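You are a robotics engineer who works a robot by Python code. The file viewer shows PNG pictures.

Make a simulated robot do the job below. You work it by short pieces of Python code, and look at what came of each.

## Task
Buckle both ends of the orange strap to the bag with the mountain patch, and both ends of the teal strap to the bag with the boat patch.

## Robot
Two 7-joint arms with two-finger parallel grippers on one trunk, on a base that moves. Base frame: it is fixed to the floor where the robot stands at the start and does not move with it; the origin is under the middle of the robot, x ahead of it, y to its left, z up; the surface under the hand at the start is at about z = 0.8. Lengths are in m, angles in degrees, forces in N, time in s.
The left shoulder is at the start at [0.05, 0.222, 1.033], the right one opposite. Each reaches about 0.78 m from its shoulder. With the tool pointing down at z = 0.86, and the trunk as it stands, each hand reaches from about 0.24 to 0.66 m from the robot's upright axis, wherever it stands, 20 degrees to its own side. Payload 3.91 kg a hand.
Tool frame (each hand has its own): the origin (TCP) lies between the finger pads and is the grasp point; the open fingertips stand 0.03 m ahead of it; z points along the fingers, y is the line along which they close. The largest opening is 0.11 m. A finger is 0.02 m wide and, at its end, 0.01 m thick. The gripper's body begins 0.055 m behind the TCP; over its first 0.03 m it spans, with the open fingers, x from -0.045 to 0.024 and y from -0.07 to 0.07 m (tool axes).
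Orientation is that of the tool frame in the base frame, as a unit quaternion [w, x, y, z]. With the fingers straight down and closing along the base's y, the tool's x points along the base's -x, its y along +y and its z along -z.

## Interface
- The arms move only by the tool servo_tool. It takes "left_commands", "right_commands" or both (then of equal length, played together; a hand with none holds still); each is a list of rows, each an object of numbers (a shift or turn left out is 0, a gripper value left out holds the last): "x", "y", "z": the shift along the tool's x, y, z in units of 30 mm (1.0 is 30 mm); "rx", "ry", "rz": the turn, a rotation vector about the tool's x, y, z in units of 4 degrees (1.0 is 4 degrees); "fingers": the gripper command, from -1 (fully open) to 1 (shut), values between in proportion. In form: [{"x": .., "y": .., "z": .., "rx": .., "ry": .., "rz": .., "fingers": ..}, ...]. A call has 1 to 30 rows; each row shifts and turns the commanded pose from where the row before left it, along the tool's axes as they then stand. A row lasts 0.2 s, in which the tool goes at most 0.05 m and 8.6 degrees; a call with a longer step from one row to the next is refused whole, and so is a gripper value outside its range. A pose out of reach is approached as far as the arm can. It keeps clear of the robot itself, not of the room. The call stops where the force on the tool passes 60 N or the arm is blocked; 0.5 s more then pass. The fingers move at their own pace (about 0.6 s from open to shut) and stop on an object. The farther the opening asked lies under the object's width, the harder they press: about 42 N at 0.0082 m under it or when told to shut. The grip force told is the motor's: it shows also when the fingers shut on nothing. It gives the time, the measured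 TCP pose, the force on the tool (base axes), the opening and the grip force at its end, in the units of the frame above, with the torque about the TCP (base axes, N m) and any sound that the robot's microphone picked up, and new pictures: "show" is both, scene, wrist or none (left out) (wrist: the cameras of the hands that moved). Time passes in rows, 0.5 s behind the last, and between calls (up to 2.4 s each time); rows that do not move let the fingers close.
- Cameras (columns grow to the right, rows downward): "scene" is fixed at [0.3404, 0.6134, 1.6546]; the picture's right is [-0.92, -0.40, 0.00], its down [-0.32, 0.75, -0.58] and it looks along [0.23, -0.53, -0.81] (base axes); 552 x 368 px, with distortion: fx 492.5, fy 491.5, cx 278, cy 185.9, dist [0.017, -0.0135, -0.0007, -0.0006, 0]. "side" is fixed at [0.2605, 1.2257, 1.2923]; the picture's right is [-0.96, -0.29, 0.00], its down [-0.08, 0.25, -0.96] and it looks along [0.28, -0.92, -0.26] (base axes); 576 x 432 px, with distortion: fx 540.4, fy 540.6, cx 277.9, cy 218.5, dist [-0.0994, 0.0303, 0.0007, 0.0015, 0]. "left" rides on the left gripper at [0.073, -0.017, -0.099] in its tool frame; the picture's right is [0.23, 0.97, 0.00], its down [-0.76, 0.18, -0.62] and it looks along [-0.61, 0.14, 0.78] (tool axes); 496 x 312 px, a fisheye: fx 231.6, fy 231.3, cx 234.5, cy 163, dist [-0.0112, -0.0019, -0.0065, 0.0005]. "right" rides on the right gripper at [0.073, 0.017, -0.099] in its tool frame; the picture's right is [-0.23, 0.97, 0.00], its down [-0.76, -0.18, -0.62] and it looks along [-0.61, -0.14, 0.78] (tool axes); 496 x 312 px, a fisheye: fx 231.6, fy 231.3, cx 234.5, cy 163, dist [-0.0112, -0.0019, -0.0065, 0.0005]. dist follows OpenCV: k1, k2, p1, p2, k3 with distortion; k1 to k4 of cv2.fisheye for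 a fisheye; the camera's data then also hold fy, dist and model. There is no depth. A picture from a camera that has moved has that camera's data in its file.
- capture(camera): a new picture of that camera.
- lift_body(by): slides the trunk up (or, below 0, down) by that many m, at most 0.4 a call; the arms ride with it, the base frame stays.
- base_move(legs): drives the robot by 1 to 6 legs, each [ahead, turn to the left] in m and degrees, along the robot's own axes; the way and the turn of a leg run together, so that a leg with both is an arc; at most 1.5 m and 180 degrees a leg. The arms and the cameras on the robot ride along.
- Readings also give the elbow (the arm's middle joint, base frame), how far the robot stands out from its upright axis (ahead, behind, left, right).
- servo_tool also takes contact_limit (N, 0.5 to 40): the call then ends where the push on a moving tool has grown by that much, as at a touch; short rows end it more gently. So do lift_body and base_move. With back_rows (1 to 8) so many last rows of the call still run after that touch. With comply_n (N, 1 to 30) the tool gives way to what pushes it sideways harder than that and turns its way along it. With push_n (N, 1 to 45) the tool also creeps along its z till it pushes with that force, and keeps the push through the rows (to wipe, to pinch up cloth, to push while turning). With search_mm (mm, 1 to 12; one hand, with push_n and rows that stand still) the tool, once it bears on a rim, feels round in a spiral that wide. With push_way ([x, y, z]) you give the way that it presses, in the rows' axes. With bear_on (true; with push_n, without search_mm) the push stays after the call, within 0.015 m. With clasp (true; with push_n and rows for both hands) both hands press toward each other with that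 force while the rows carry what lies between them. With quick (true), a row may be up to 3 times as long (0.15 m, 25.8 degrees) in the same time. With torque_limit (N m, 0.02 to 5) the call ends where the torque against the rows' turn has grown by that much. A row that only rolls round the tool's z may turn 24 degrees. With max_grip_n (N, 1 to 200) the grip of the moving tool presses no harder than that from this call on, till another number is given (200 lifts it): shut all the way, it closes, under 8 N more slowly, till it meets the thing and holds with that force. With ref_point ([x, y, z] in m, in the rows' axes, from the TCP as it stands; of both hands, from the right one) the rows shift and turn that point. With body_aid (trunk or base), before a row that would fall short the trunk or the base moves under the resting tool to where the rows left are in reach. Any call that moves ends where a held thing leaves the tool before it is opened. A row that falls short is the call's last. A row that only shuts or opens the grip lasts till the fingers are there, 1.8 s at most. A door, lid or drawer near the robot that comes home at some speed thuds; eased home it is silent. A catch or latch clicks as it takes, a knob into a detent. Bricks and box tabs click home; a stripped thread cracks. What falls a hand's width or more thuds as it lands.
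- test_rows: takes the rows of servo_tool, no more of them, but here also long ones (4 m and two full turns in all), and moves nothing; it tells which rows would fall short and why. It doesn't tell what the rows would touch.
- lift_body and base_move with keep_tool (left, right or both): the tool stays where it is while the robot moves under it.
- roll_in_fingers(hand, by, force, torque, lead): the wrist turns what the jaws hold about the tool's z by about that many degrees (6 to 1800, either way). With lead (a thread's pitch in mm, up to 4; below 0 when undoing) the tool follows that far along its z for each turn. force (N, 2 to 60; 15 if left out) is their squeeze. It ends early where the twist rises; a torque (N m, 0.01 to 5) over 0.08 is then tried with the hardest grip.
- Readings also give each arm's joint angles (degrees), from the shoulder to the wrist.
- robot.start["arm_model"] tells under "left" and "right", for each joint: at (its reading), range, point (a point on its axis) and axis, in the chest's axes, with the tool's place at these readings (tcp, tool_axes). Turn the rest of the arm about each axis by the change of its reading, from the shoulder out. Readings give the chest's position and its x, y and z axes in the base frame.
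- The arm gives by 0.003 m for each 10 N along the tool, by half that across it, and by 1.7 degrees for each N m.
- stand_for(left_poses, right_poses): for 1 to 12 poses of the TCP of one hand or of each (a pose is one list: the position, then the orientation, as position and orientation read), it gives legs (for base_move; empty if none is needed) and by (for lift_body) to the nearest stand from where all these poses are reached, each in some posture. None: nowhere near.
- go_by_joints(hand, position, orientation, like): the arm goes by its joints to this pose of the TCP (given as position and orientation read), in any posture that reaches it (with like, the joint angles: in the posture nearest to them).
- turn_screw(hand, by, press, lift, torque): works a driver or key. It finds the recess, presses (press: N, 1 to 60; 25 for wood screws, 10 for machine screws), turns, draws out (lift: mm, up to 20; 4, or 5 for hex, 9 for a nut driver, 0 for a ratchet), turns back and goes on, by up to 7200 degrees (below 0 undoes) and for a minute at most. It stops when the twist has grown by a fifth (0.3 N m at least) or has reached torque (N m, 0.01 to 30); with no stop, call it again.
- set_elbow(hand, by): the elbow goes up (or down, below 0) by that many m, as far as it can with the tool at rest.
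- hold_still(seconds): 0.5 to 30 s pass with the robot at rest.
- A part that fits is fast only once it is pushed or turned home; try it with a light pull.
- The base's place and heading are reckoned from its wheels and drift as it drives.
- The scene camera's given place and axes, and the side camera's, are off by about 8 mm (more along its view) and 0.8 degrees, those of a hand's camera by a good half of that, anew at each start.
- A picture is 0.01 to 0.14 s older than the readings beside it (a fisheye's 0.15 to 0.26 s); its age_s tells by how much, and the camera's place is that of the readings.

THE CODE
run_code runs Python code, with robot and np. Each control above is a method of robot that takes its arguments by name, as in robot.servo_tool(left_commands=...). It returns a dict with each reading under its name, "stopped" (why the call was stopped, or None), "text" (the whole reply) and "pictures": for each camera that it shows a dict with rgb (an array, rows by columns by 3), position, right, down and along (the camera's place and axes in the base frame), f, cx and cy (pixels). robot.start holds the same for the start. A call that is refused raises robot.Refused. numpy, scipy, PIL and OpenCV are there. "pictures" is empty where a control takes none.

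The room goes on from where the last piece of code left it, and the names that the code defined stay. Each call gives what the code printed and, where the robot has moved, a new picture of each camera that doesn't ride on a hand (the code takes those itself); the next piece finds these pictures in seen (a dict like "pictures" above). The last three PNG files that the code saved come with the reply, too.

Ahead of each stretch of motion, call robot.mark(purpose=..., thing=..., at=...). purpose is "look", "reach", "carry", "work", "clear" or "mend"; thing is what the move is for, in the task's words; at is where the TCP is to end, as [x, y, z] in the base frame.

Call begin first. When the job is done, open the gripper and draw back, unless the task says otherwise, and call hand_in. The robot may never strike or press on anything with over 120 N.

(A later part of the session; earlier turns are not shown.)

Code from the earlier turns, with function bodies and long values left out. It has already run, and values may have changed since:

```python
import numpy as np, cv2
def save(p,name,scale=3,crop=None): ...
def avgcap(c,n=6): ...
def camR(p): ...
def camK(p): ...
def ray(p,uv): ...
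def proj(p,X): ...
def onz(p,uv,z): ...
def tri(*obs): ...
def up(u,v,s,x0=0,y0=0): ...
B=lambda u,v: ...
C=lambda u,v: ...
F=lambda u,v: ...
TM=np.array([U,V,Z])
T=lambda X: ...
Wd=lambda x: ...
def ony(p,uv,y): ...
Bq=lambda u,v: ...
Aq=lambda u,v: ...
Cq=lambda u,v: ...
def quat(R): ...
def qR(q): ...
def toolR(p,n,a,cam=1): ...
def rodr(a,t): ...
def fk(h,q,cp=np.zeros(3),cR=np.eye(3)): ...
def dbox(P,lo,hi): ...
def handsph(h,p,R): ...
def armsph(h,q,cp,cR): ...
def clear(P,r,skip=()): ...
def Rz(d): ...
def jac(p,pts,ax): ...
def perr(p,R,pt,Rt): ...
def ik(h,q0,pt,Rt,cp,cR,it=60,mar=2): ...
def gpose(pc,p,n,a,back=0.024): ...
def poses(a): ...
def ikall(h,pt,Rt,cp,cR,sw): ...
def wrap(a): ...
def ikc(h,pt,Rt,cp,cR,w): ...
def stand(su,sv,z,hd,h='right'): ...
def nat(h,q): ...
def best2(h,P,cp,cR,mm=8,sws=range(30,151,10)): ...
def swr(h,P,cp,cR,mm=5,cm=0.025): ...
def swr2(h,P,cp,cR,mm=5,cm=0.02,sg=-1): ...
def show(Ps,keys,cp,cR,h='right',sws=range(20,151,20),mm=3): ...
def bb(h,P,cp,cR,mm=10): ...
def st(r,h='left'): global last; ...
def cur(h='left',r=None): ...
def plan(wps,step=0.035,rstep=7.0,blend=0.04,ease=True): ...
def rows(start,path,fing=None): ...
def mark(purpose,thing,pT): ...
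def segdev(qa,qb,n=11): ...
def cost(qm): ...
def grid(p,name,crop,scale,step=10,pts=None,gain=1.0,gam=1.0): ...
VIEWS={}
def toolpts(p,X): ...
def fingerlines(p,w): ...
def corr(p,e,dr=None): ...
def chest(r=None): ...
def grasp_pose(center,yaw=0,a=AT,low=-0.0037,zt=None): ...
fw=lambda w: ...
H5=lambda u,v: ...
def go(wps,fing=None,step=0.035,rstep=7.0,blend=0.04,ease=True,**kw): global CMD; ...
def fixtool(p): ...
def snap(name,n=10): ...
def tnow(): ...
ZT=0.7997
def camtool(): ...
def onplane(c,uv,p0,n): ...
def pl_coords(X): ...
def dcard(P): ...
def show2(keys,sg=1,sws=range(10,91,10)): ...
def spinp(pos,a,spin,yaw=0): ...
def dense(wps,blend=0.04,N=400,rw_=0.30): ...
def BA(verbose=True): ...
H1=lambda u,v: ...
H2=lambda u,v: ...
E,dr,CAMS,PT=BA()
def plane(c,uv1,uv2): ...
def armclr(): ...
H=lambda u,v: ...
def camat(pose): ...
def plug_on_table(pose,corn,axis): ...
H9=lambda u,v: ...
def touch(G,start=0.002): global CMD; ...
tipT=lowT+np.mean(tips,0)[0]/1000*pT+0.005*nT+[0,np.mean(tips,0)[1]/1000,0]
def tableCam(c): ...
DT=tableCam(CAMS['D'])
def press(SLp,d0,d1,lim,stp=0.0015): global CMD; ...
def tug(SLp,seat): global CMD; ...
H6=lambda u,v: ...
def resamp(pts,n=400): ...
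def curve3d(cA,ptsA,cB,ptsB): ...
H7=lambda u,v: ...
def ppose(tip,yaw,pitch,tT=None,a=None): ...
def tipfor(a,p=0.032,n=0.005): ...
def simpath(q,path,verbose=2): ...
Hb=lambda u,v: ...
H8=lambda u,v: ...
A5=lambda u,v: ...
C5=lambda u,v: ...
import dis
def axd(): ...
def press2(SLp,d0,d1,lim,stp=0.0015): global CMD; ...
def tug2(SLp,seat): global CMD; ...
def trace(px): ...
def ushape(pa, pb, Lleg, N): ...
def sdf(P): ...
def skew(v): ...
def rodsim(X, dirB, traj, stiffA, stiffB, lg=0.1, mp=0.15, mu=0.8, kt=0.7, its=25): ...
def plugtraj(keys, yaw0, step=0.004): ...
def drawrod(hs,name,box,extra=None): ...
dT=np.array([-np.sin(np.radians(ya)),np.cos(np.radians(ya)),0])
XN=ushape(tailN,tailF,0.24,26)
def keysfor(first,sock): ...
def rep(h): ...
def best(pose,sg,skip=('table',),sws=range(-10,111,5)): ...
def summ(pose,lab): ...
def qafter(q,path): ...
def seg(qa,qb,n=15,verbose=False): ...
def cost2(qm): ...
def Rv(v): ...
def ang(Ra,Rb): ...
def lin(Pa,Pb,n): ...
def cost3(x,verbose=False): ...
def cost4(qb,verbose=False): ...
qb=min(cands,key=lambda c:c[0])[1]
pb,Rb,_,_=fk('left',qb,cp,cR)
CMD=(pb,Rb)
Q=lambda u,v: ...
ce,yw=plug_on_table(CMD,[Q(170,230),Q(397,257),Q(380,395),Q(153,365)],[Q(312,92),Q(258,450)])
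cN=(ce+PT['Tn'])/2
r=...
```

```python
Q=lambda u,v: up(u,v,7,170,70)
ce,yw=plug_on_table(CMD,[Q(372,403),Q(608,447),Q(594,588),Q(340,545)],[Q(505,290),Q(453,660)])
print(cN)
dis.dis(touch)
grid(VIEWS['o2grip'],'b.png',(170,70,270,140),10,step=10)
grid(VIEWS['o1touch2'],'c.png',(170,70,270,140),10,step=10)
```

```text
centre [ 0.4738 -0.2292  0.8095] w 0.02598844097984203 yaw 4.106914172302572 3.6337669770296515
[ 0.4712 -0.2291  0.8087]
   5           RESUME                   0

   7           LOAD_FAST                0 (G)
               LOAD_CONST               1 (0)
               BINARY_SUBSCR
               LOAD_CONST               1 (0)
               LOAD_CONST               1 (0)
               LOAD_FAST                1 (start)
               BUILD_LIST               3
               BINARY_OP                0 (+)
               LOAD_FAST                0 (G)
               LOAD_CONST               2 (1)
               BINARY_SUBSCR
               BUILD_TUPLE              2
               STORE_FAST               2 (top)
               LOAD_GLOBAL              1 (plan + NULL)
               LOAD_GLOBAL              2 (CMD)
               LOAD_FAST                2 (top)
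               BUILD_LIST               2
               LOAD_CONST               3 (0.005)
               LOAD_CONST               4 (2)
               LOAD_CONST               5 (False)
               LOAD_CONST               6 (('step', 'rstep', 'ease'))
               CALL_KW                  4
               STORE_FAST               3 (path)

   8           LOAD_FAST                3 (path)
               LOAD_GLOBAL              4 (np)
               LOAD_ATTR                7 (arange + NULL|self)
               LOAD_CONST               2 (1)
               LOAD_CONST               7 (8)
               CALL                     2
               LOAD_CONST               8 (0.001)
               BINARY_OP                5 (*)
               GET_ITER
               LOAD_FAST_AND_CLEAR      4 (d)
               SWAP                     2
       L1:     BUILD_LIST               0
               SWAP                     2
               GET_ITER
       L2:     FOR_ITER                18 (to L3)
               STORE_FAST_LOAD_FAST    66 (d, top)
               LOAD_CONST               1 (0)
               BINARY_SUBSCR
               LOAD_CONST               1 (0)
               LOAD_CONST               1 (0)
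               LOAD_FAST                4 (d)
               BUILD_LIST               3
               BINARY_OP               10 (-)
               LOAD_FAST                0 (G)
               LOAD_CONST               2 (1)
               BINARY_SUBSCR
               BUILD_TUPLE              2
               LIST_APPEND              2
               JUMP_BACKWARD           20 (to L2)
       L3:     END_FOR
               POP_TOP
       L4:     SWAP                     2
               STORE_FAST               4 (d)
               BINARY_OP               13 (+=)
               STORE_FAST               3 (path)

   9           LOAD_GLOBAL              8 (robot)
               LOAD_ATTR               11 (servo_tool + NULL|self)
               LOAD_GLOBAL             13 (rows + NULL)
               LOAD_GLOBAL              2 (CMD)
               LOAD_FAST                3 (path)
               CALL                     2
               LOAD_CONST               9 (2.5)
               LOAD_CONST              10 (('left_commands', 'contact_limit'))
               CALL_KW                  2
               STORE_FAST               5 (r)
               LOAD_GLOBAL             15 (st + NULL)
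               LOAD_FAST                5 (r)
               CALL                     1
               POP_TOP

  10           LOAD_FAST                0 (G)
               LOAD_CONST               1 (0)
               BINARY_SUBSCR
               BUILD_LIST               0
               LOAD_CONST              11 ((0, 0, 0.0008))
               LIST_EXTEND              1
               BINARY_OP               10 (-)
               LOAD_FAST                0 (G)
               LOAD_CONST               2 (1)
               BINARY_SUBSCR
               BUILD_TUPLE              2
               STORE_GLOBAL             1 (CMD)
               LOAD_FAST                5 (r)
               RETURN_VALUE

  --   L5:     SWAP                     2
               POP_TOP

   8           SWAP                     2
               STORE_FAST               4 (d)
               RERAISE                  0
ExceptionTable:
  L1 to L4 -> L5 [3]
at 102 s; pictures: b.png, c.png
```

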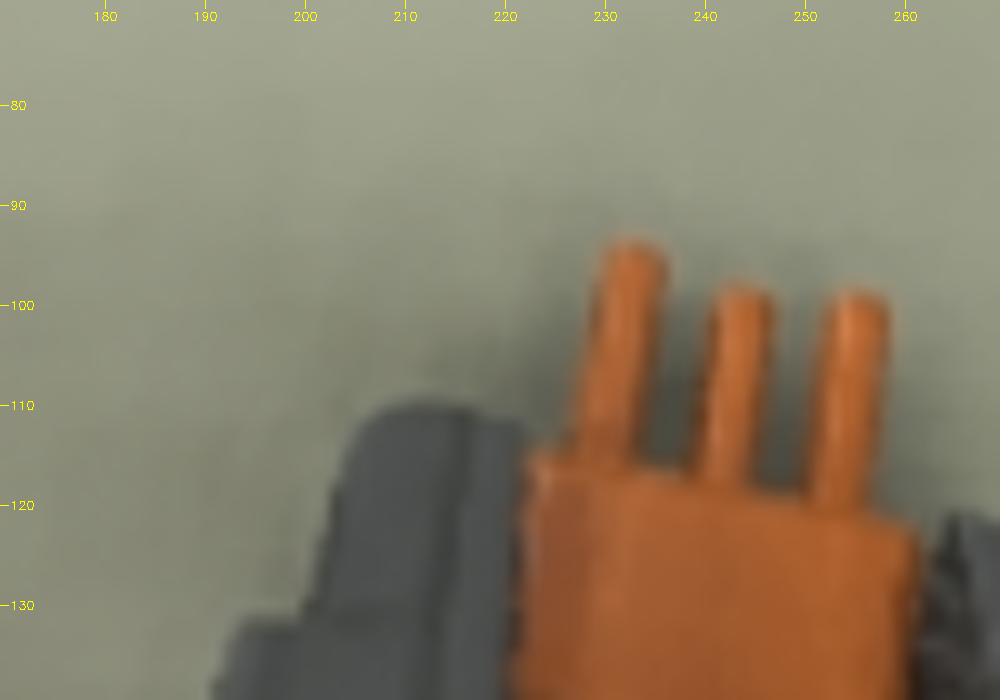

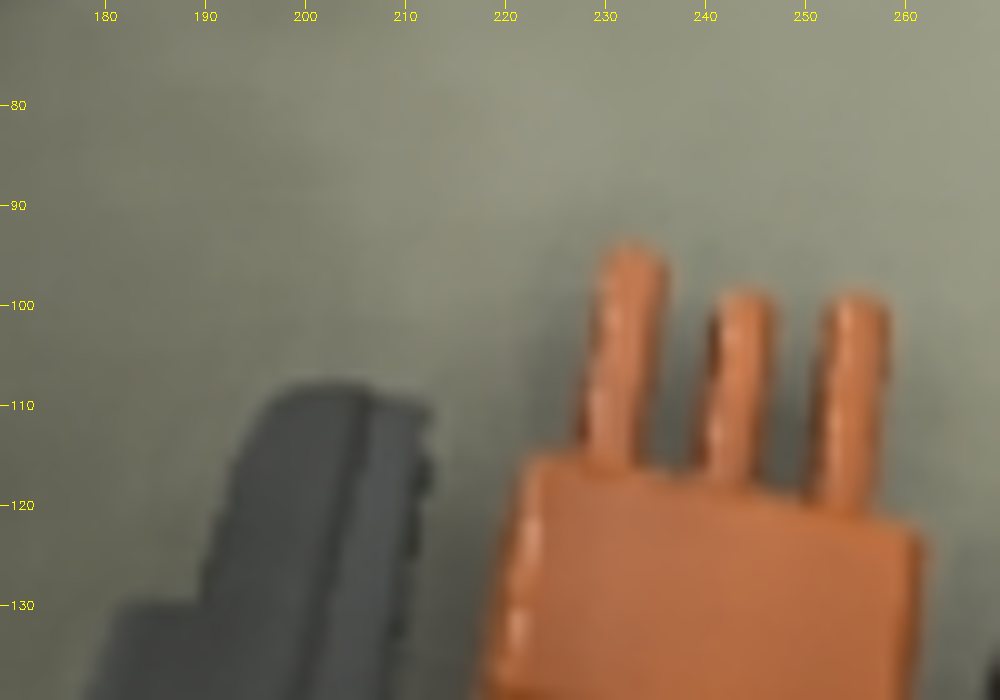

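```python
cN=np.array([0.4736,-0.2292,0.8087]); yN=3.8
G1=grasp_pose(cN,yN,50,-0.004)
r=touch(G1)
snap('t2touch'); grid(VIEWS['t2touch'],'a.png',(170,70,270,140),10,step=10)
grid(VIEWS['t2touch'],'b.png',(150,70,330,200),5,step=10)
```

```text
t 104.7 stopped stopped in row 11 (left hand): the force on the tool changed by as much as was asked; the commanded pose now lies on the row's line, as far along as the tool got
 pos(T) [ 0.4763 -0.2501  0.8255] F(T) [0.  0.2 0.2] tq [0.01 0.01 0.03] w 0.0355 g 0.0
 q [77.7, 11.2, -126.6, 91.0, 113.4, -86.9, 41.1] elbow(T) [ 0.6503 -0.2434  1.1313] chest(T) [ 0.2378 -0.1351  1.2048] base [0.2555, -0.0909, -42.8]
  > left joints allow a turn about the tool's z of: [210.0, -140.0]
  > stops so far: 1
  > stopped in row 11 (left hand): the force on the tool changed by as much as was asked; the commanded pose now lies on the row's line, as far along as the tool got
left std 5.079478728088209
t2touch tool(T) [ 0.4745 -0.2488  0.8273] vs cmd [ 0.5 -0.9 -0.5 -0.2  0.  -0.1]
at 105 s; pictures: scene, side, a.png, b.png
```

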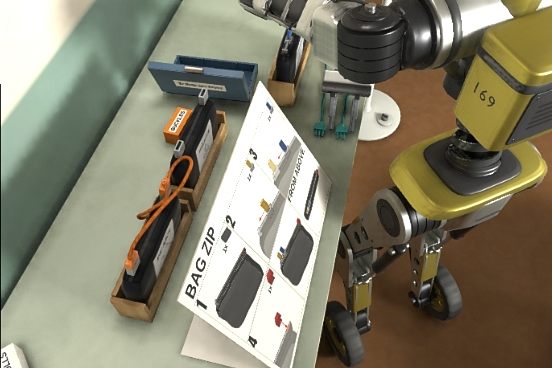

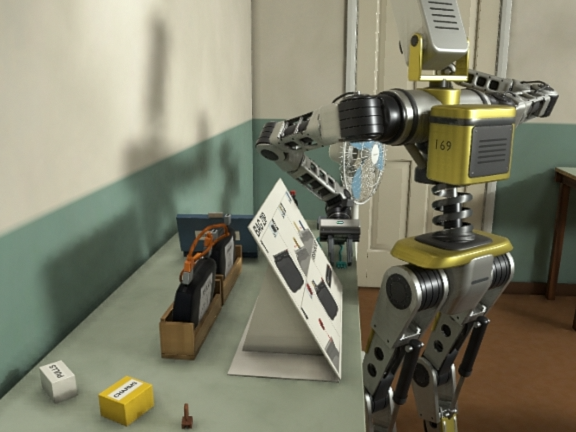

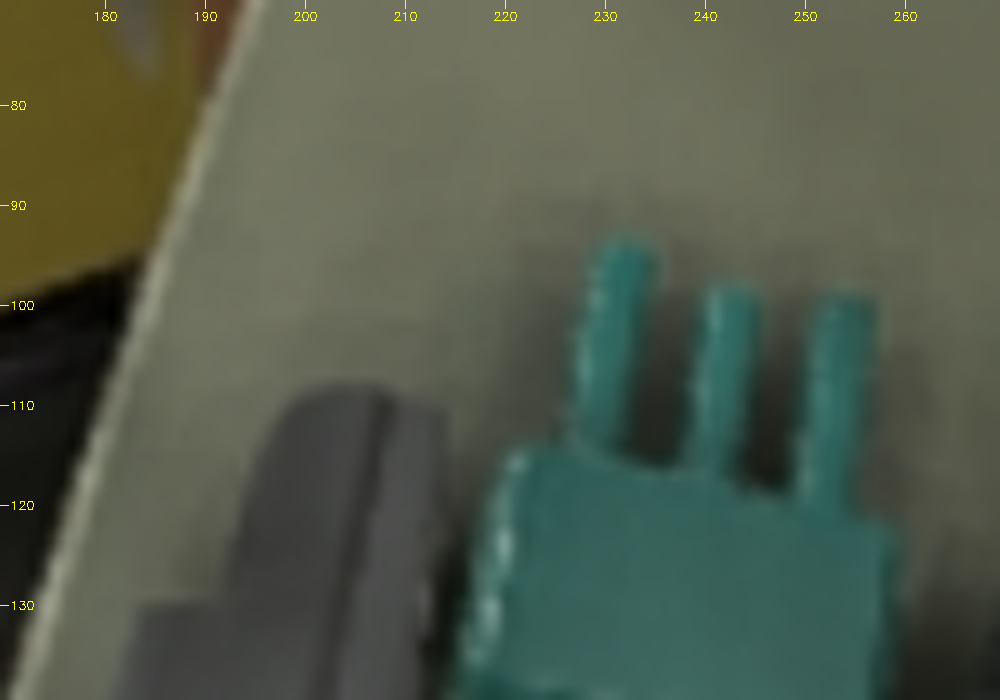

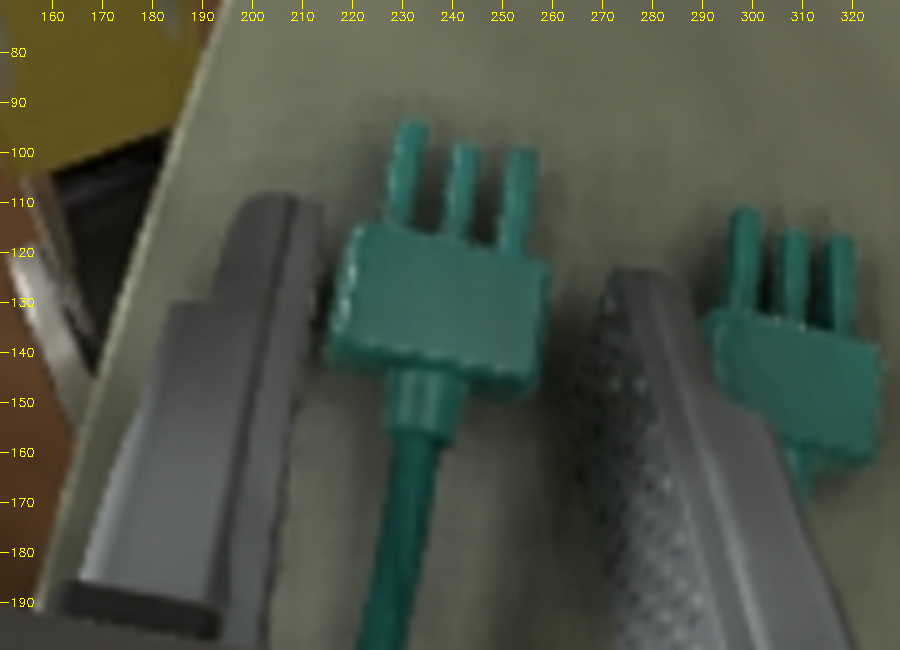

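```python
r=robot.servo_tool(left_commands=[{'fingers':1.0}]); st(r)
snap('t2grip'); grid(VIEWS['t2grip'],'a.png',(170,70,270,140),10,step=10)
cp,cR=chest(); qnow=np.array(last['left_joint angles'])
tipN=CMD[0]+CMD[1]@tipT; print(tipN)
K1=[(tipN,yN,0),(tipN+[0,0,0.02],yN,0),([0.50,-0.205,0.85],-8,4),([0.585,-0.215,0.89],-40,22),([0.675,-0.195,0.95],-72,58),([0.735,-0.15,0.985],-88,85),([0.7581,-0.1274,0.972],-90,90)]
out=simpath(qnow,plan([CMD]+[ppose(*k) for k in K1[1:]],step=0.02,rstep=5),2)
```

```text
t 105.2 stopped None
 pos(T) [ 0.4764 -0.2501  0.8255] F(T) [0.4 0.2 0.8] tq [ 0.02  0.01 -0.03] w 0.0258 g 42.4
 q [77.7, 11.2, -126.6, 91.0, 113.4, -86.9, 41.1] elbow(T) [ 0.6506 -0.2437  1.1319] chest(T) [ 0.2378 -0.1351  1.2048] base [0.2555, -0.0909, -42.8]
  > left joints allow a turn about the tool's z of: [210.0, -140.0]
  > stops so far: 1
left std 5.169756178963693
t2grip tool(T) [ 0.4745 -0.2488  0.8273] vs cmd [ 0.5 -0.9 -0.5 -0.1  0.  -0.1]
[ 0.4713 -0.2007  0.8049]
0 [ 0.475 -0.25   0.837] [  79.   12. -126.   93.  114.  -87.   42.] err 0.0000 hand 0.046 table arm 0.042 bag3 cord 1.000 elb [ 0.654 -0.242  1.136]
2 [ 0.489 -0.251  0.867] [  84.   13. -126.  100.  111.  -89.   40.] err 0.0000 hand 0.064 bag3 arm 0.069 bag3 cord 1.000 elb [ 0.661 -0.242  1.165]
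4 [ 0.506 -0.251  0.885] [  89.   15. -126.  106.  106.  -89.   35.] err 0.0000 hand 0.055 bag3 arm 0.087 bag3 cord 1.000 elb [ 0.669 -0.236  1.188]
6 [ 0.524 -0.248  0.9  ] [  93.   18. -126.  113.  101.  -88.   30.] err 0.0000 hand 0.044 bag3 arm 0.100 bag3 cord 1.000 elb [ 0.681 -0.222  1.209]
8 [ 0.543 -0.246  0.914] [  97.   23. -126.  120.   95.  -87.   25.] err 0.0000 hand 0.034 bag3 arm 0.111 bag3 cord 1.000 elb [ 0.694 -0.202  1.229]
10 [ 0.562 -0.242  0.929] [ 102.   29. -127.  127.   89.  -85.   17.] err 0.0000 hand 0.030 bag3 arm 0.117 card cord 1.000 elb [ 0.71  -0.17   1.248]
12 [ 0.584 -0.234  0.944] [ 107.   40. -128.  132.   85.  -82.    5.] err 0.0000 hand 0.033 bag3 arm 0.120 card cord 1.000 elb [ 0.728 -0.116  1.262]
14 [ 0.606 -0.225  0.96 ] [ 112.   53. -129.  135.   84.  -79.  -12.] err 0.0000 hand 0.051 bag3 arm 0.115 card cord 1.000 elb [ 0.737 -0.049  1.265]
16 [ 0.628 -0.215  0.975] [ 117.   65. -130.  135.   86.  -78.  -31.] err 0.0000 hand 0.072 bag3 arm 0.105 card cord 1.000 elb [0.733 0.017 1.255]
18 [ 0.65  -0.205  0.991] [ 121.   76. -129.  133.   91.  -78.  -50.] err 0.0000 hand 0.071 card arm 0.105 card cord 1.000 elb [0.721 0.069 1.238]
20 [ 0.674 -0.194  1.005] [ 123.   84. -128.  126.   99.  -81.  -70.] err 0.0000 hand 0.072 card arm 0.098 card cord 1.000 elb [0.707 0.101 1.22 ]
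22 [ 0.701 -0.179  1.016] [ 124.   87. -127.  117.  109.  -86.  -87.] err 0.0000 hand 0.092 card arm 0.094 card cord 1.000 elb [0.701 0.112 1.213]
24 [ 0.727 -0.164  1.026] [ 123.   86. -127.  106.  117.  -93. -102.] err 0.0000 hand 0.114 B2 arm 0.095 card cord 1.000 elb [0.703 0.11  1.215]
26 [ 0.758 -0.145  1.03 ] [ 121.   83. -128.   92.  125.  -99. -117.] err 0.0000 hand 0.102 wall arm 0.098 wall cord 1.000 elb [0.709 0.097 1.221]
28 [ 0.78  -0.128  1.021] [ 118.   80. -130.   82.  128. -103. -127.] err 0.0000 hand 0.076 wall arm 0.067 wall cord 1.000 elb [0.715 0.084 1.224]
at 105 s; pictures: scene, side, a.png
```

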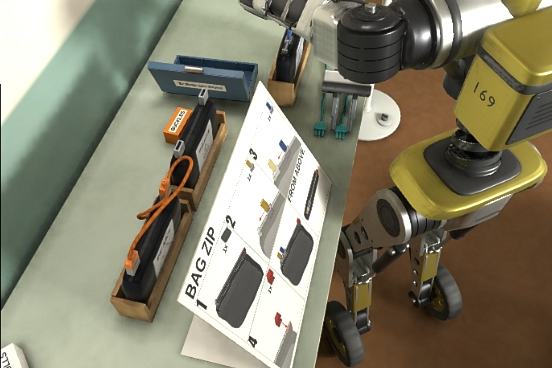

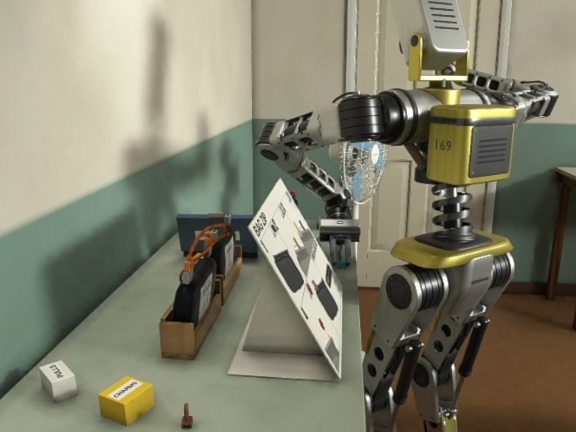

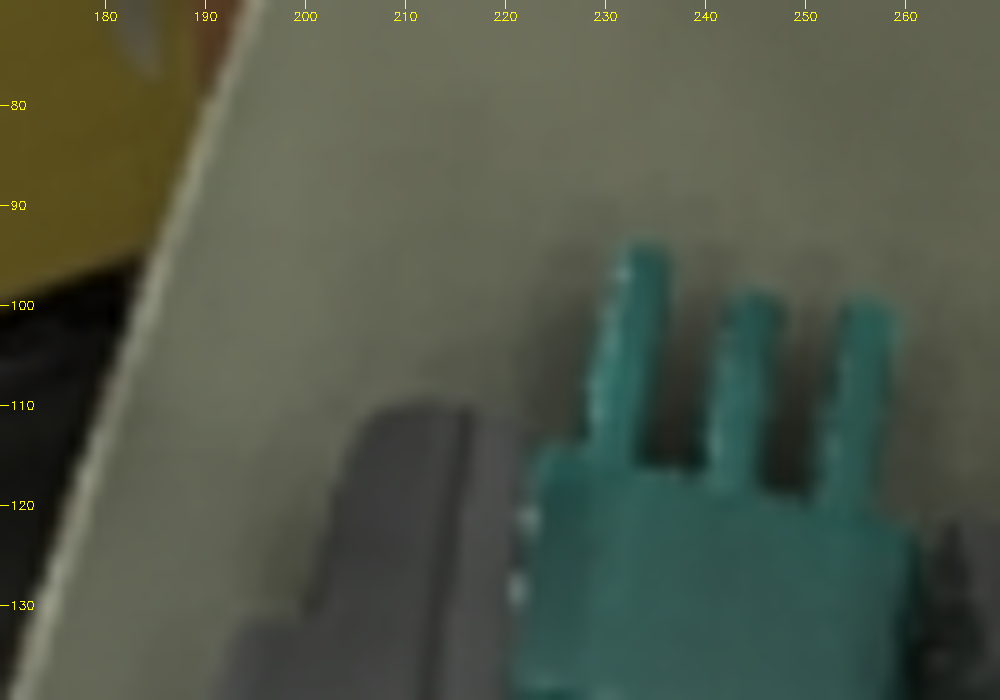

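```python
end=[([0.735,-0.148,0.985],-88,85),([0.7581,-0.1274,0.972],-90,90),([0.7581,-0.1274,0.938],-90,90)]
st_=[(tipN,yN,0),(tipN+[0,0,0.02],yN,0)]
VAR={'a':st_+[([0.50,-0.20,0.85],-8,4),([0.585,-0.205,0.895],-40,22),([0.675,-0.19,0.955],-72,58)]+end,
 'b':st_+[([0.51,-0.20,0.845],-25,2),([0.60,-0.205,0.87],-75,10),([0.68,-0.19,0.95],-90,50)]+end,
 'c':st_+[([0.49,-0.19,0.85],0,20),([0.57,-0.18,0.90],-15,50),([0.67,-0.18,0.955],-50,80)]+end,
 'd':st_+[([0.52,-0.20,0.845],-30,2),([0.61,-0.215,0.86],-100,5),([0.68,-0.19,0.95],-110,45)]+end}
PS=[(0.13,0.15,0.6),(0.145,0.2,0.8),(0.16,0.3,0.8),(0.145,0.27,0.5),(0.145,0.15,0.4)]
for k,v in VAR.items():
    for stiffA in [True,False]:
        print(k,'held stiff' if stiffA else 'held free')
        for lg,mp,mu in (PS if stiffA else PS[1:2]):
            h=rodsim(XN,dT,plugtraj(v,yN),stiffA,not stiffA,lg=lg,mp=mp,mu=mu,its=30)
            print('   ',rep(h))
```

```text
a held stiff
    c [ 0.546 -0.176  0.804] yaw 120 pitch -0 nz 1.00 minu 0.521
    c [ 0.537 -0.194  0.804] yaw 80 pitch -0 nz 1.00 minu 0.521
    c [ 0.539 -0.199  0.804] yaw 78 pitch 0 nz 1.00 minu 0.521
    c [ 0.541 -0.188  0.804] yaw 96 pitch -0 nz 1.00 minu 0.521
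    c [ 0.574 -0.174  0.804] yaw 94 pitch -0 nz 1.00 minu 0.521
a held free
    c [ 0.52  -0.092  0.815] yaw 35 pitch -10 nz -0.28 minu 0.519
b held stiff
    c [ 0.604 -0.166  0.804] yaw 105 pitch -1 nz 1.00 minu 0.521
    c [ 0.565 -0.19   0.804] yaw 102 pitch -0 nz 1.00 minu 0.521
    c [ 0.551 -0.201  0.804] yaw 89 pitch 0 nz 1.00 minu 0.521
    c [ 0.584 -0.185  0.804] yaw 100 pitch -0 nz 1.00 minu 0.521
    c [ 0.622 -0.181  0.804] yaw 82 pitch -0 nz 1.00 minu 0.521
b held free
    c [ 0.527 -0.092  0.815] yaw 32 pitch -10 nz -0.29 minu 0.520
c held stiff
    c [ 0.533 -0.177  0.804] yaw 104 pitch -0 nz 1.00 minu 0.521
    c [ 0.528 -0.194  0.804] yaw 61 pitch -0 nz 1.00 minu 0.521
    c [ 0.541 -0.2    0.804] yaw 77 pitch 0 nz 1.00 minu 0.521
    c [ 0.53  -0.187  0.804] yaw 80 pitch -0 nz 1.00 minu 0.521
    c [ 0.573 -0.175  0.804] yaw 92 pitch -0 nz 1.00 minu 0.521
c held free
    c [ 0.541 -0.093  0.815] yaw 26 pitch -10 nz -0.32 minu 0.520
d held stiff
    c [ 0.634 -0.19   0.804] yaw 61 pitch -1 nz 1.00 minu 0.521
    c [ 0.592 -0.199  0.804] yaw 73 pitch -1 nz 1.00 minu 0.521
    c [ 0.567 -0.211  0.804] yaw 75 pitch 0 nz 1.00 minu 0.521
    c [ 0.597 -0.218  0.804] yaw 61 pitch -0 nz 1.00 minu 0.521
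    c [ 0.614 -0.24   0.804] yaw 53 pitch -0 nz 1.00 minu 0.521
d held free
    c [ 0.529 -0.093  0.815] yaw 31 pitch -10 nz -0.29 minu 0.520
at 105 s; pictures: none, as the robot has not moved
```

```python
YAWI=-90; PITCH=90
v=VAR['a'][:-2]+[([0.7575,-0.1274,0.972],-90,90)]
lift=[ppose(tipN+[0,0,dz],yN,0) for dz in (0.003,0.009,0.019)]
rest=plan([lift[-1]]+[ppose(*k) for k in v[2:]],step=0.022,rstep=5.8)
path=lift+rest; print(len(path))
rw=rows(CMD,path)
t_=robot.test_rows(left_commands=rw); print(t_['text'][:300])
if 'every row is in reach' in t_['text'] and len(rw)<=30:
    mark('carry','first end of the teal strap',ppose(PT['B2']-[0,0,0.019],-90,90)[0])
    r=robot.servo_tool(left_commands=rw); st(r); CMD=path[-1]; armclr()
    snap('b2a'); save(VIEWS['b2a'],'a.png',scale=2)
    grid(VIEWS['b2a'],'b.png',(195,55,295,125),10,step=10)
    Sa=avgcap('side',10); grid(Sa,'c.png',(180,170,360,290),6,step=10)
```

```text
28
every row is in reach
t 111.3 stopped None
 pos(T) [ 0.7789 -0.1265  1.0214] F(T) [0.1 0.2 0.2] tq [ 0.02 -0.02  0.03] w 0.0258 g 42.1
 q [110.0, 81.3, -121.0, 82.7, 126.0, -103.7, -126.1] elbow(T) [0.715  0.0868 1.2176] chest(T) [ 0.2388 -0.1351  1.2065] base [0.2555, -0.0909, -42.8]
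  > left joints allow a turn about the tool's z of: [40.0, -300.0]
  > stops so far: 1
 clearance arm (np.float64(0.06647451721156208), 'wall') hand (np.float64(0.07555167624384254), 'wall')
left std 2.5331968835510486
b2a tool(T) [ 0.7777 -0.1277  1.0206] vs cmd [ 1.7 -0.1  0.6 -0.1  0.4  0.1]
side std 0.7070894841687108
at 112 s; pictures: scene, side, a.png, b.png, c.png
```

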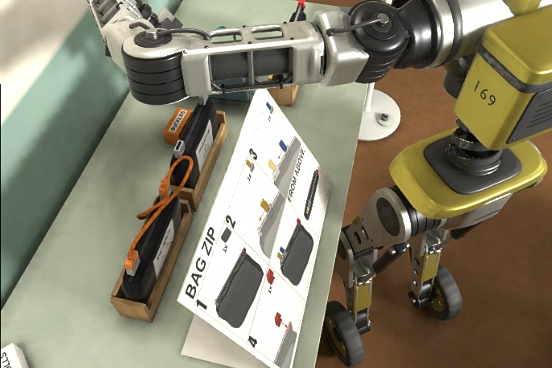

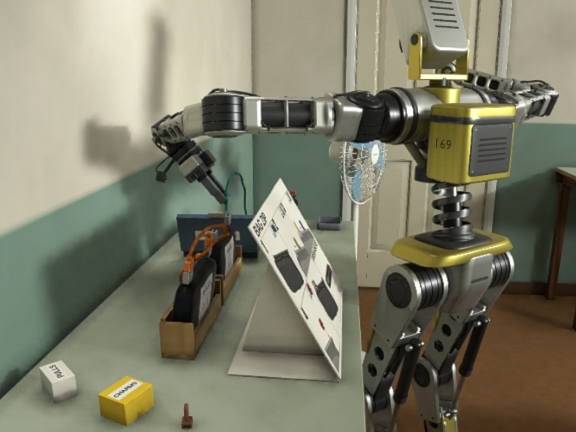

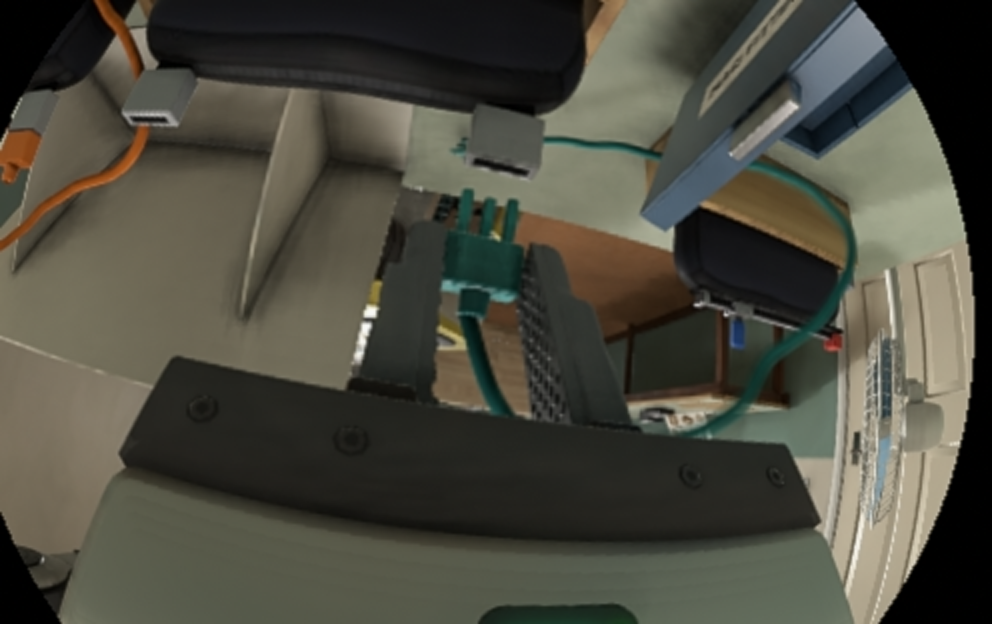

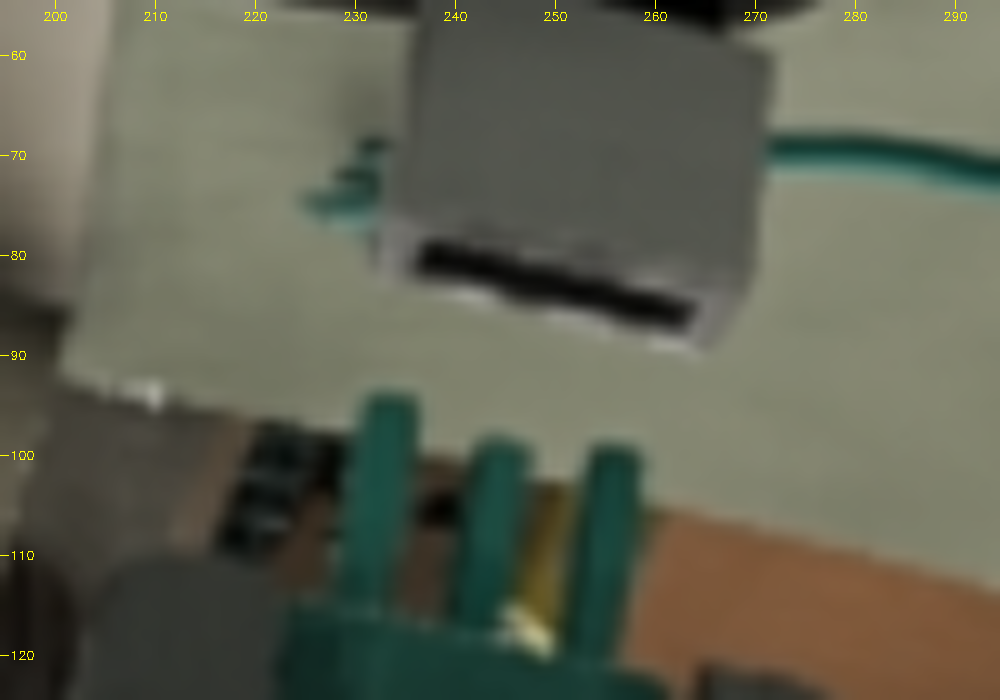

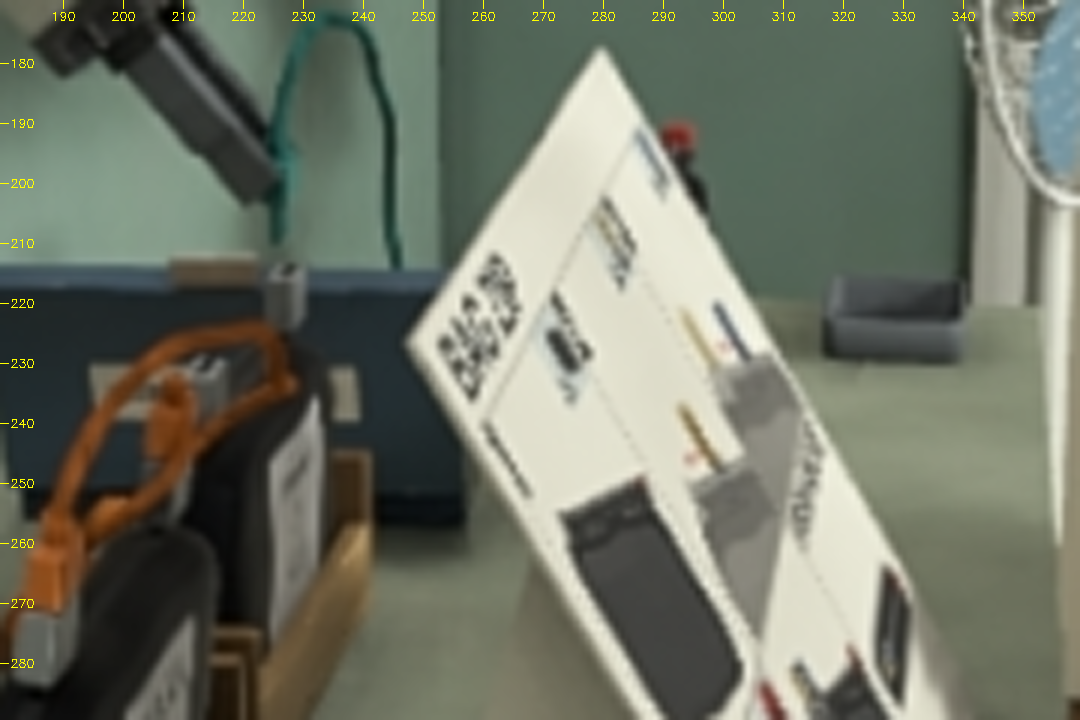

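```python
cam=camat(CMD); Q=lambda u,v: up(u,v,10,195,55)
tip=CMD[0]+CMD[1]@tipT
print('tip',tip,proj(cam,tip),Q((390+615)/2,(393+445)/2), 'side',proj(DT,tip))
for z in [0.955,0.9566,0.958]: print(z,onz(cam,Q(555,285),z),onz(cam,Q(418,257),z),onz(cam,Q(693,313),z))
print(tri((cam,Q(555,285)),(DT,(227.05,214.5))))
grid(Sa,'a.png',(205,185,255,235),18,step=5)
print('other plug prongs',onz(cam,Q(330,190),ZT+0.005))
```

```text
tip [ 0.7575 -0.1274  0.972 ] [[244.5372  95.7357]] (244.8, 96.45) side [[226.7577 208.2138]]
0.955 [ 0.7487 -0.1314  0.955 ] [ 0.7483 -0.1208  0.955 ] [ 0.7494 -0.142   0.955 ]
0.9566 [ 0.7512 -0.131   0.9566] [ 0.7508 -0.1206  0.9566] [ 0.7519 -0.1415  0.9566]
0.958 [ 0.7534 -0.1306  0.958 ] [ 0.753  -0.1204  0.958 ] [ 0.7541 -0.141   0.958 ]
(array([ 0.7564, -0.1295,  0.9574]), [np.float64(2.3), np.float64(2.3)])
other plug prongs [ 0.5314 -0.1219  0.8047]
at 112 s; pictures: a.png
```

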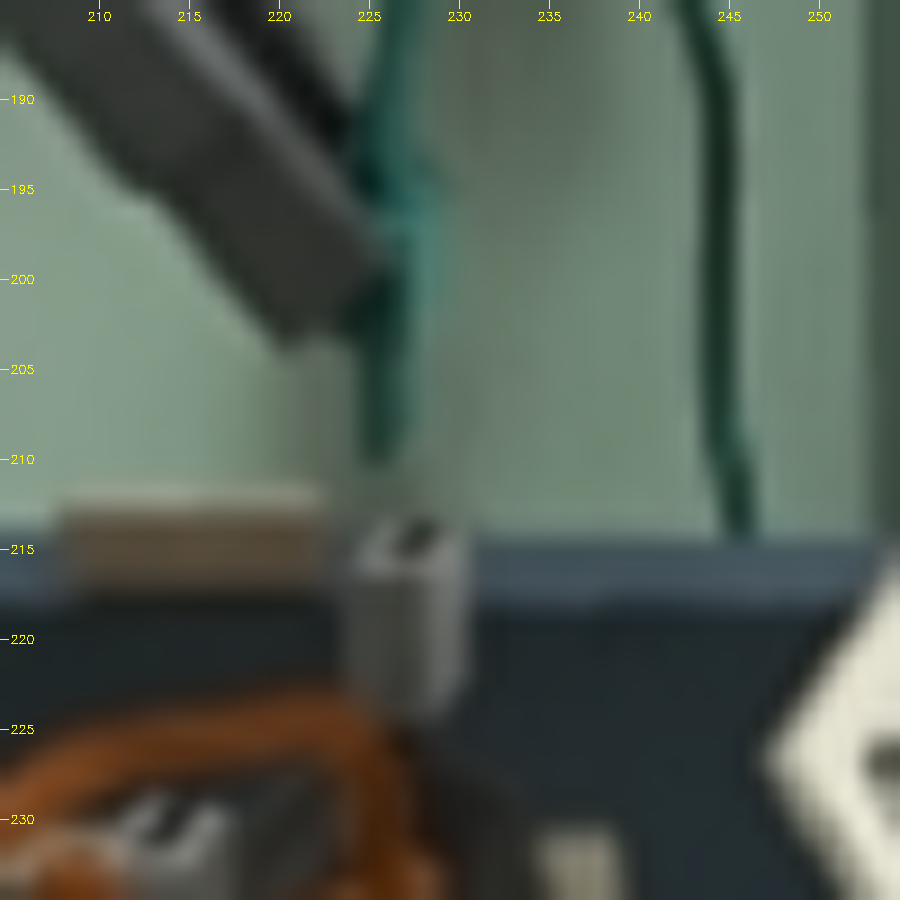

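```python
SL=np.array([0.7543,-0.1304,0.9585])
r=go([ppose(SL-0.003*axd(),YAWI,PITCH)],step=0.004,rstep=1.5)
snap('b2b')
grid(VIEWS['b2b'],'a.png',(195,55,295,125),10,step=10)
Sa=avgcap('side',10); grid(Sa,'b.png',(205,185,255,235),18,step=5)
```

```text
t 112.9 stopped None
 pos(T) [ 0.7768 -0.1316  1.0113] F(T) [ 0.2 -0.7  0.2] tq [ 0.03 -0.01  0.  ] w 0.0258 g 41.9
 q [108.4, 80.6, -121.3, 82.8, 126.7, -101.8, -126.5] elbow(T) [0.7145 0.0832 1.2193] chest(T) [ 0.2389 -0.1351  1.2065] base [0.2555, -0.0909, -42.8]
  > left joints allow a turn about the tool's z of: [40.0, -300.0]
  > stops so far: 1
 err mm/deg [-0.6  0.8 -0.7 -0.1 -0.   0. ]
left std 2.8642658839037587
b2b tool(T) [ 0.7758 -0.1328  1.011 ] vs cmd [ 0.4  1.9 -0.4 -0.1 -0.1 -0. ]
side std 0.7072825518193495
at 113 s; pictures: scene, side, a.png, b.png
```

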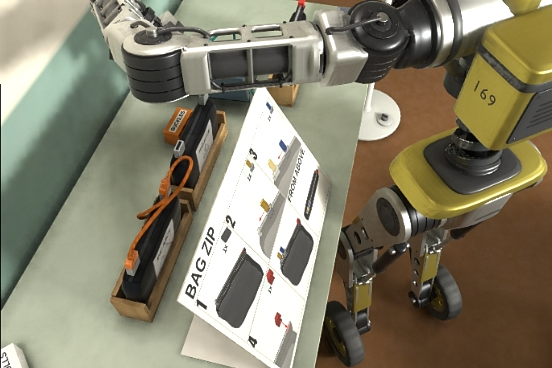

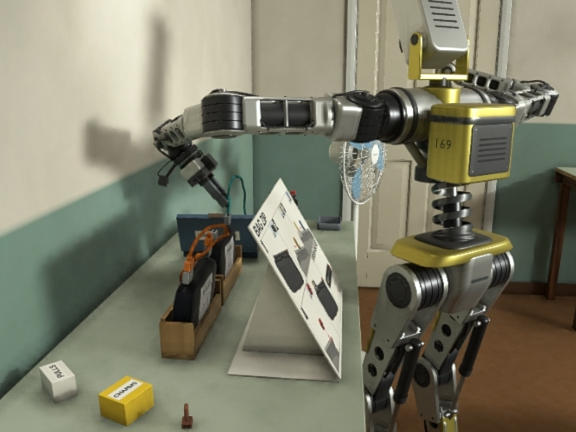

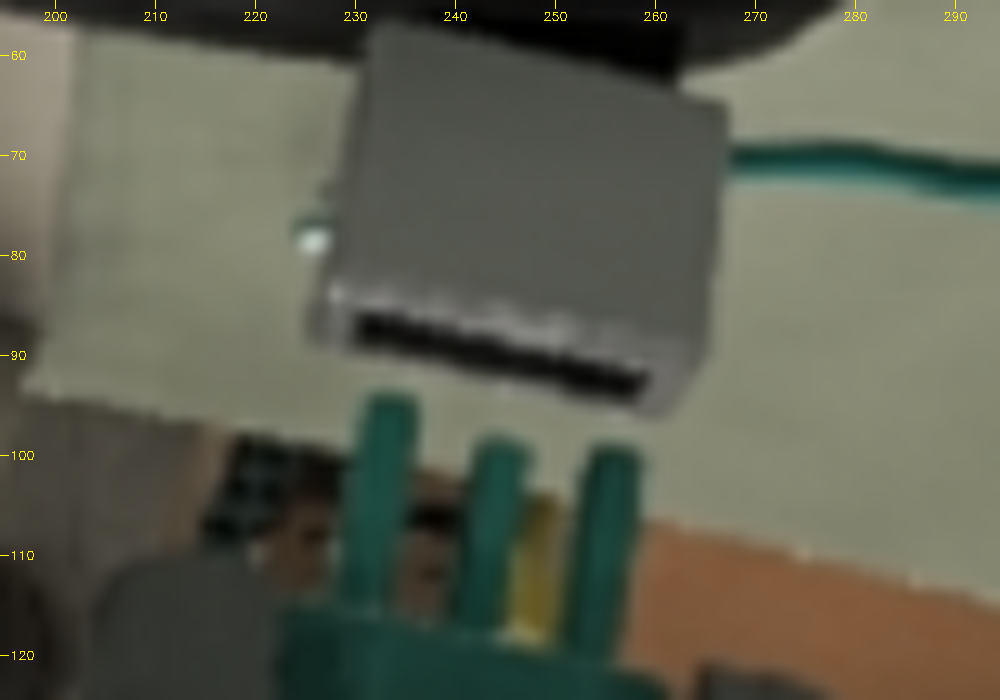

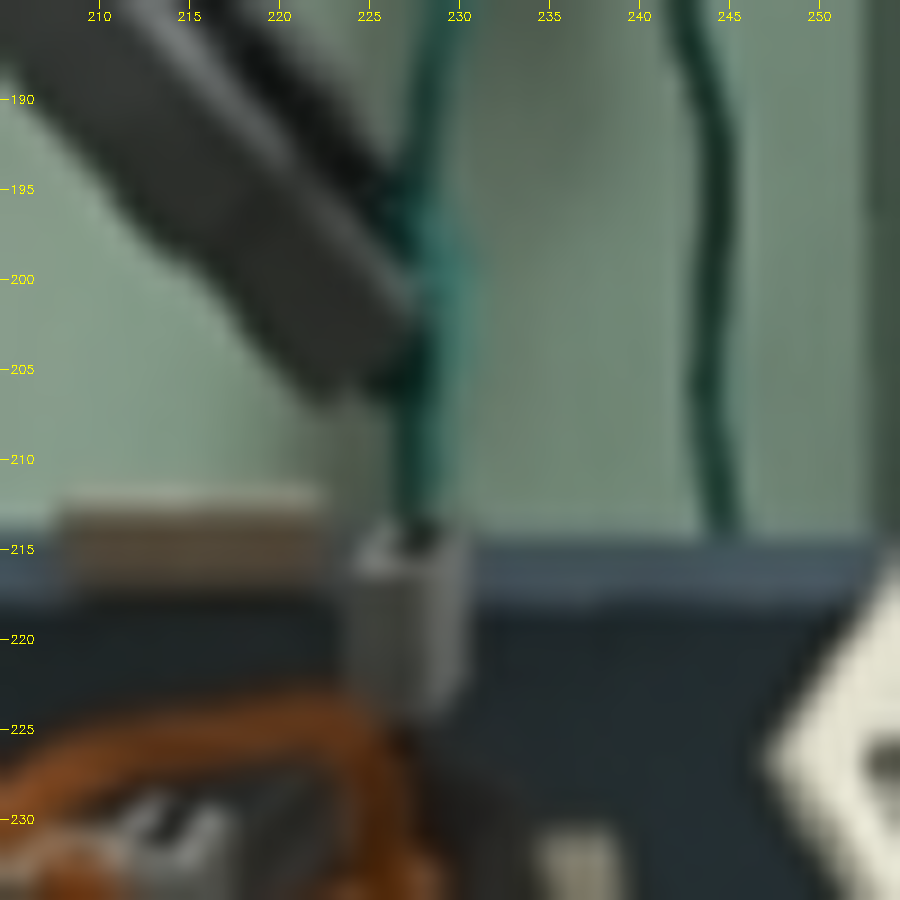

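```python
cam=camat(CMD)
for z in [0.955,0.956,0.957,0.9585]: print(z,onz(cam,Q(503,356),z),onz(cam,Q(357,325),z),onz(cam,Q(648,387),z))
# side-camera profile: x centre of prongs vs slot
im=Sa['rgb'].astype(float)
Sref=VIEWS.get('none')
for y in range(207,218): print(y,np.round(im[y,223:233,1]).astype(int),np.round(im[y,223:233,0]).astype(int))
print(proj(DT,SL+[0,0.0085,0.003]),proj(DT,SL+[0,-0.0085,0.003]),proj(DT,SL))
```

```text
0.955 [ 0.7509 -0.1305  0.955 ] [ 0.7508 -0.1199  0.955 ] [ 0.7513 -0.1412  0.955 ]
0.956 [ 0.7526 -0.1303  0.956 ] [ 0.7525 -0.1198  0.956 ] [ 0.753  -0.1408  0.956 ]
0.957 [ 0.7543 -0.13    0.957 ] [ 0.7542 -0.1196  0.957 ] [ 0.7546 -0.1404  0.957 ]
0.9585 [ 0.7568 -0.1297  0.9585] [ 0.7567 -0.1195  0.9585] [ 0.7572 -0.1399  0.9585]
207 [ 71  81  69  56  46  62  95 117 121 124] [ 64  73  57  38  19  27  58  86  97 104]
208 [ 90  90  88  77  54  73 102 117 121 125] [ 80  80  75  58  25  36  64  86  98 105]
209 [ 94  89  90  80  55  74 103 118 124 125] [ 83  79  78  62  26  36  65  87 101 105]
210 [ 93  89  89  80  56  73 100 119 126 127] [ 82  78  76  61  27  36  63  89 103 107]
211 [ 91  87  87  79  57  72  99 119 129 129] [ 81  77  74  61  30  37  64  91 106 108]
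212 [ 95  87  85  79  57  74 104 120 129 130] [ 87  77  73  62  32  44  75  96 108 110]
213 [ 87  84  84  83  59  70 100 112 123 130] [ 82  75  73  69  40  50  80  94 104 111]
214 [ 77  77  89 104  64  44  76 103 105 115] [74 70 81 95 54 33 65 91 90 97]
215 [ 70  78 110 101  62  54  90 105  86  83] [ 68  72 104  96  57  49  85  98  75  68]
216 [ 69  84 112 109  90  89 104 105  83  78] [ 67  81 109 107  88  87 101  99  73  65]
217 [ 62  67  73  71  68  82 101 101  80  76] [59 64 70 70 66 80 98 95 71 64]
[[227.6779 212.92  ]] [[229.0943 211.1877]] [[228.423  213.2168]]
at 113 s; pictures: none, as the robot has not moved
```

```python
SL=np.array([0.7543,-0.1301,0.957])
mark('work','first end of the teal strap',ppose(SL+0.019*axd(),YAWI,PITCH)[0])
r=press2(SL,-0.0045,0.021,8)
snap('b2c')
grid(VIEWS['b2c'],'a.png',(195,75,295,145),10,step=10)
Sa=avgcap('side',10); grid(Sa,'b.png',(205,185,255,235),18,step=5)
```

```text
t 116.2 stopped stopped in row 14 (left hand): the force on the tool changed by as much as was asked; the commanded pose now lies on the row's line, as far along as the tool got
 pos(T) [ 0.7779 -0.1319  0.9955] F(T) [0.5 0.4 0. ] tq [ 0.04 -0.04 -0.03] w 0.0258 g 42.1
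 q [105.8, 79.9, -121.6, 81.9, 126.6, -99.6, -128.3] elbow(T) [0.7213 0.081  1.2144] chest(T) [ 0.2388 -0.135   1.2064] base [0.2555, -0.0909, -42.8]
  > left joints allow a turn about the tool's z of: [40.0, -300.0]
  > stops so far: 1
  > stopped in row 14 (left hand): the force on the tool changed by as much as was asked; the commanded pose now lies on the row's line, as far along as the tool got
 depth mm 10.631952429154046
left std 3.853089896815985
b2c tool(T) [ 0.7768 -0.1315  0.9946] vs cmd [-0.6  1.   0.9 -0.2  0.  -0. ]
side std 0.7075329082173208
at 116 s; pictures: scene, side, a.png, b.png
```

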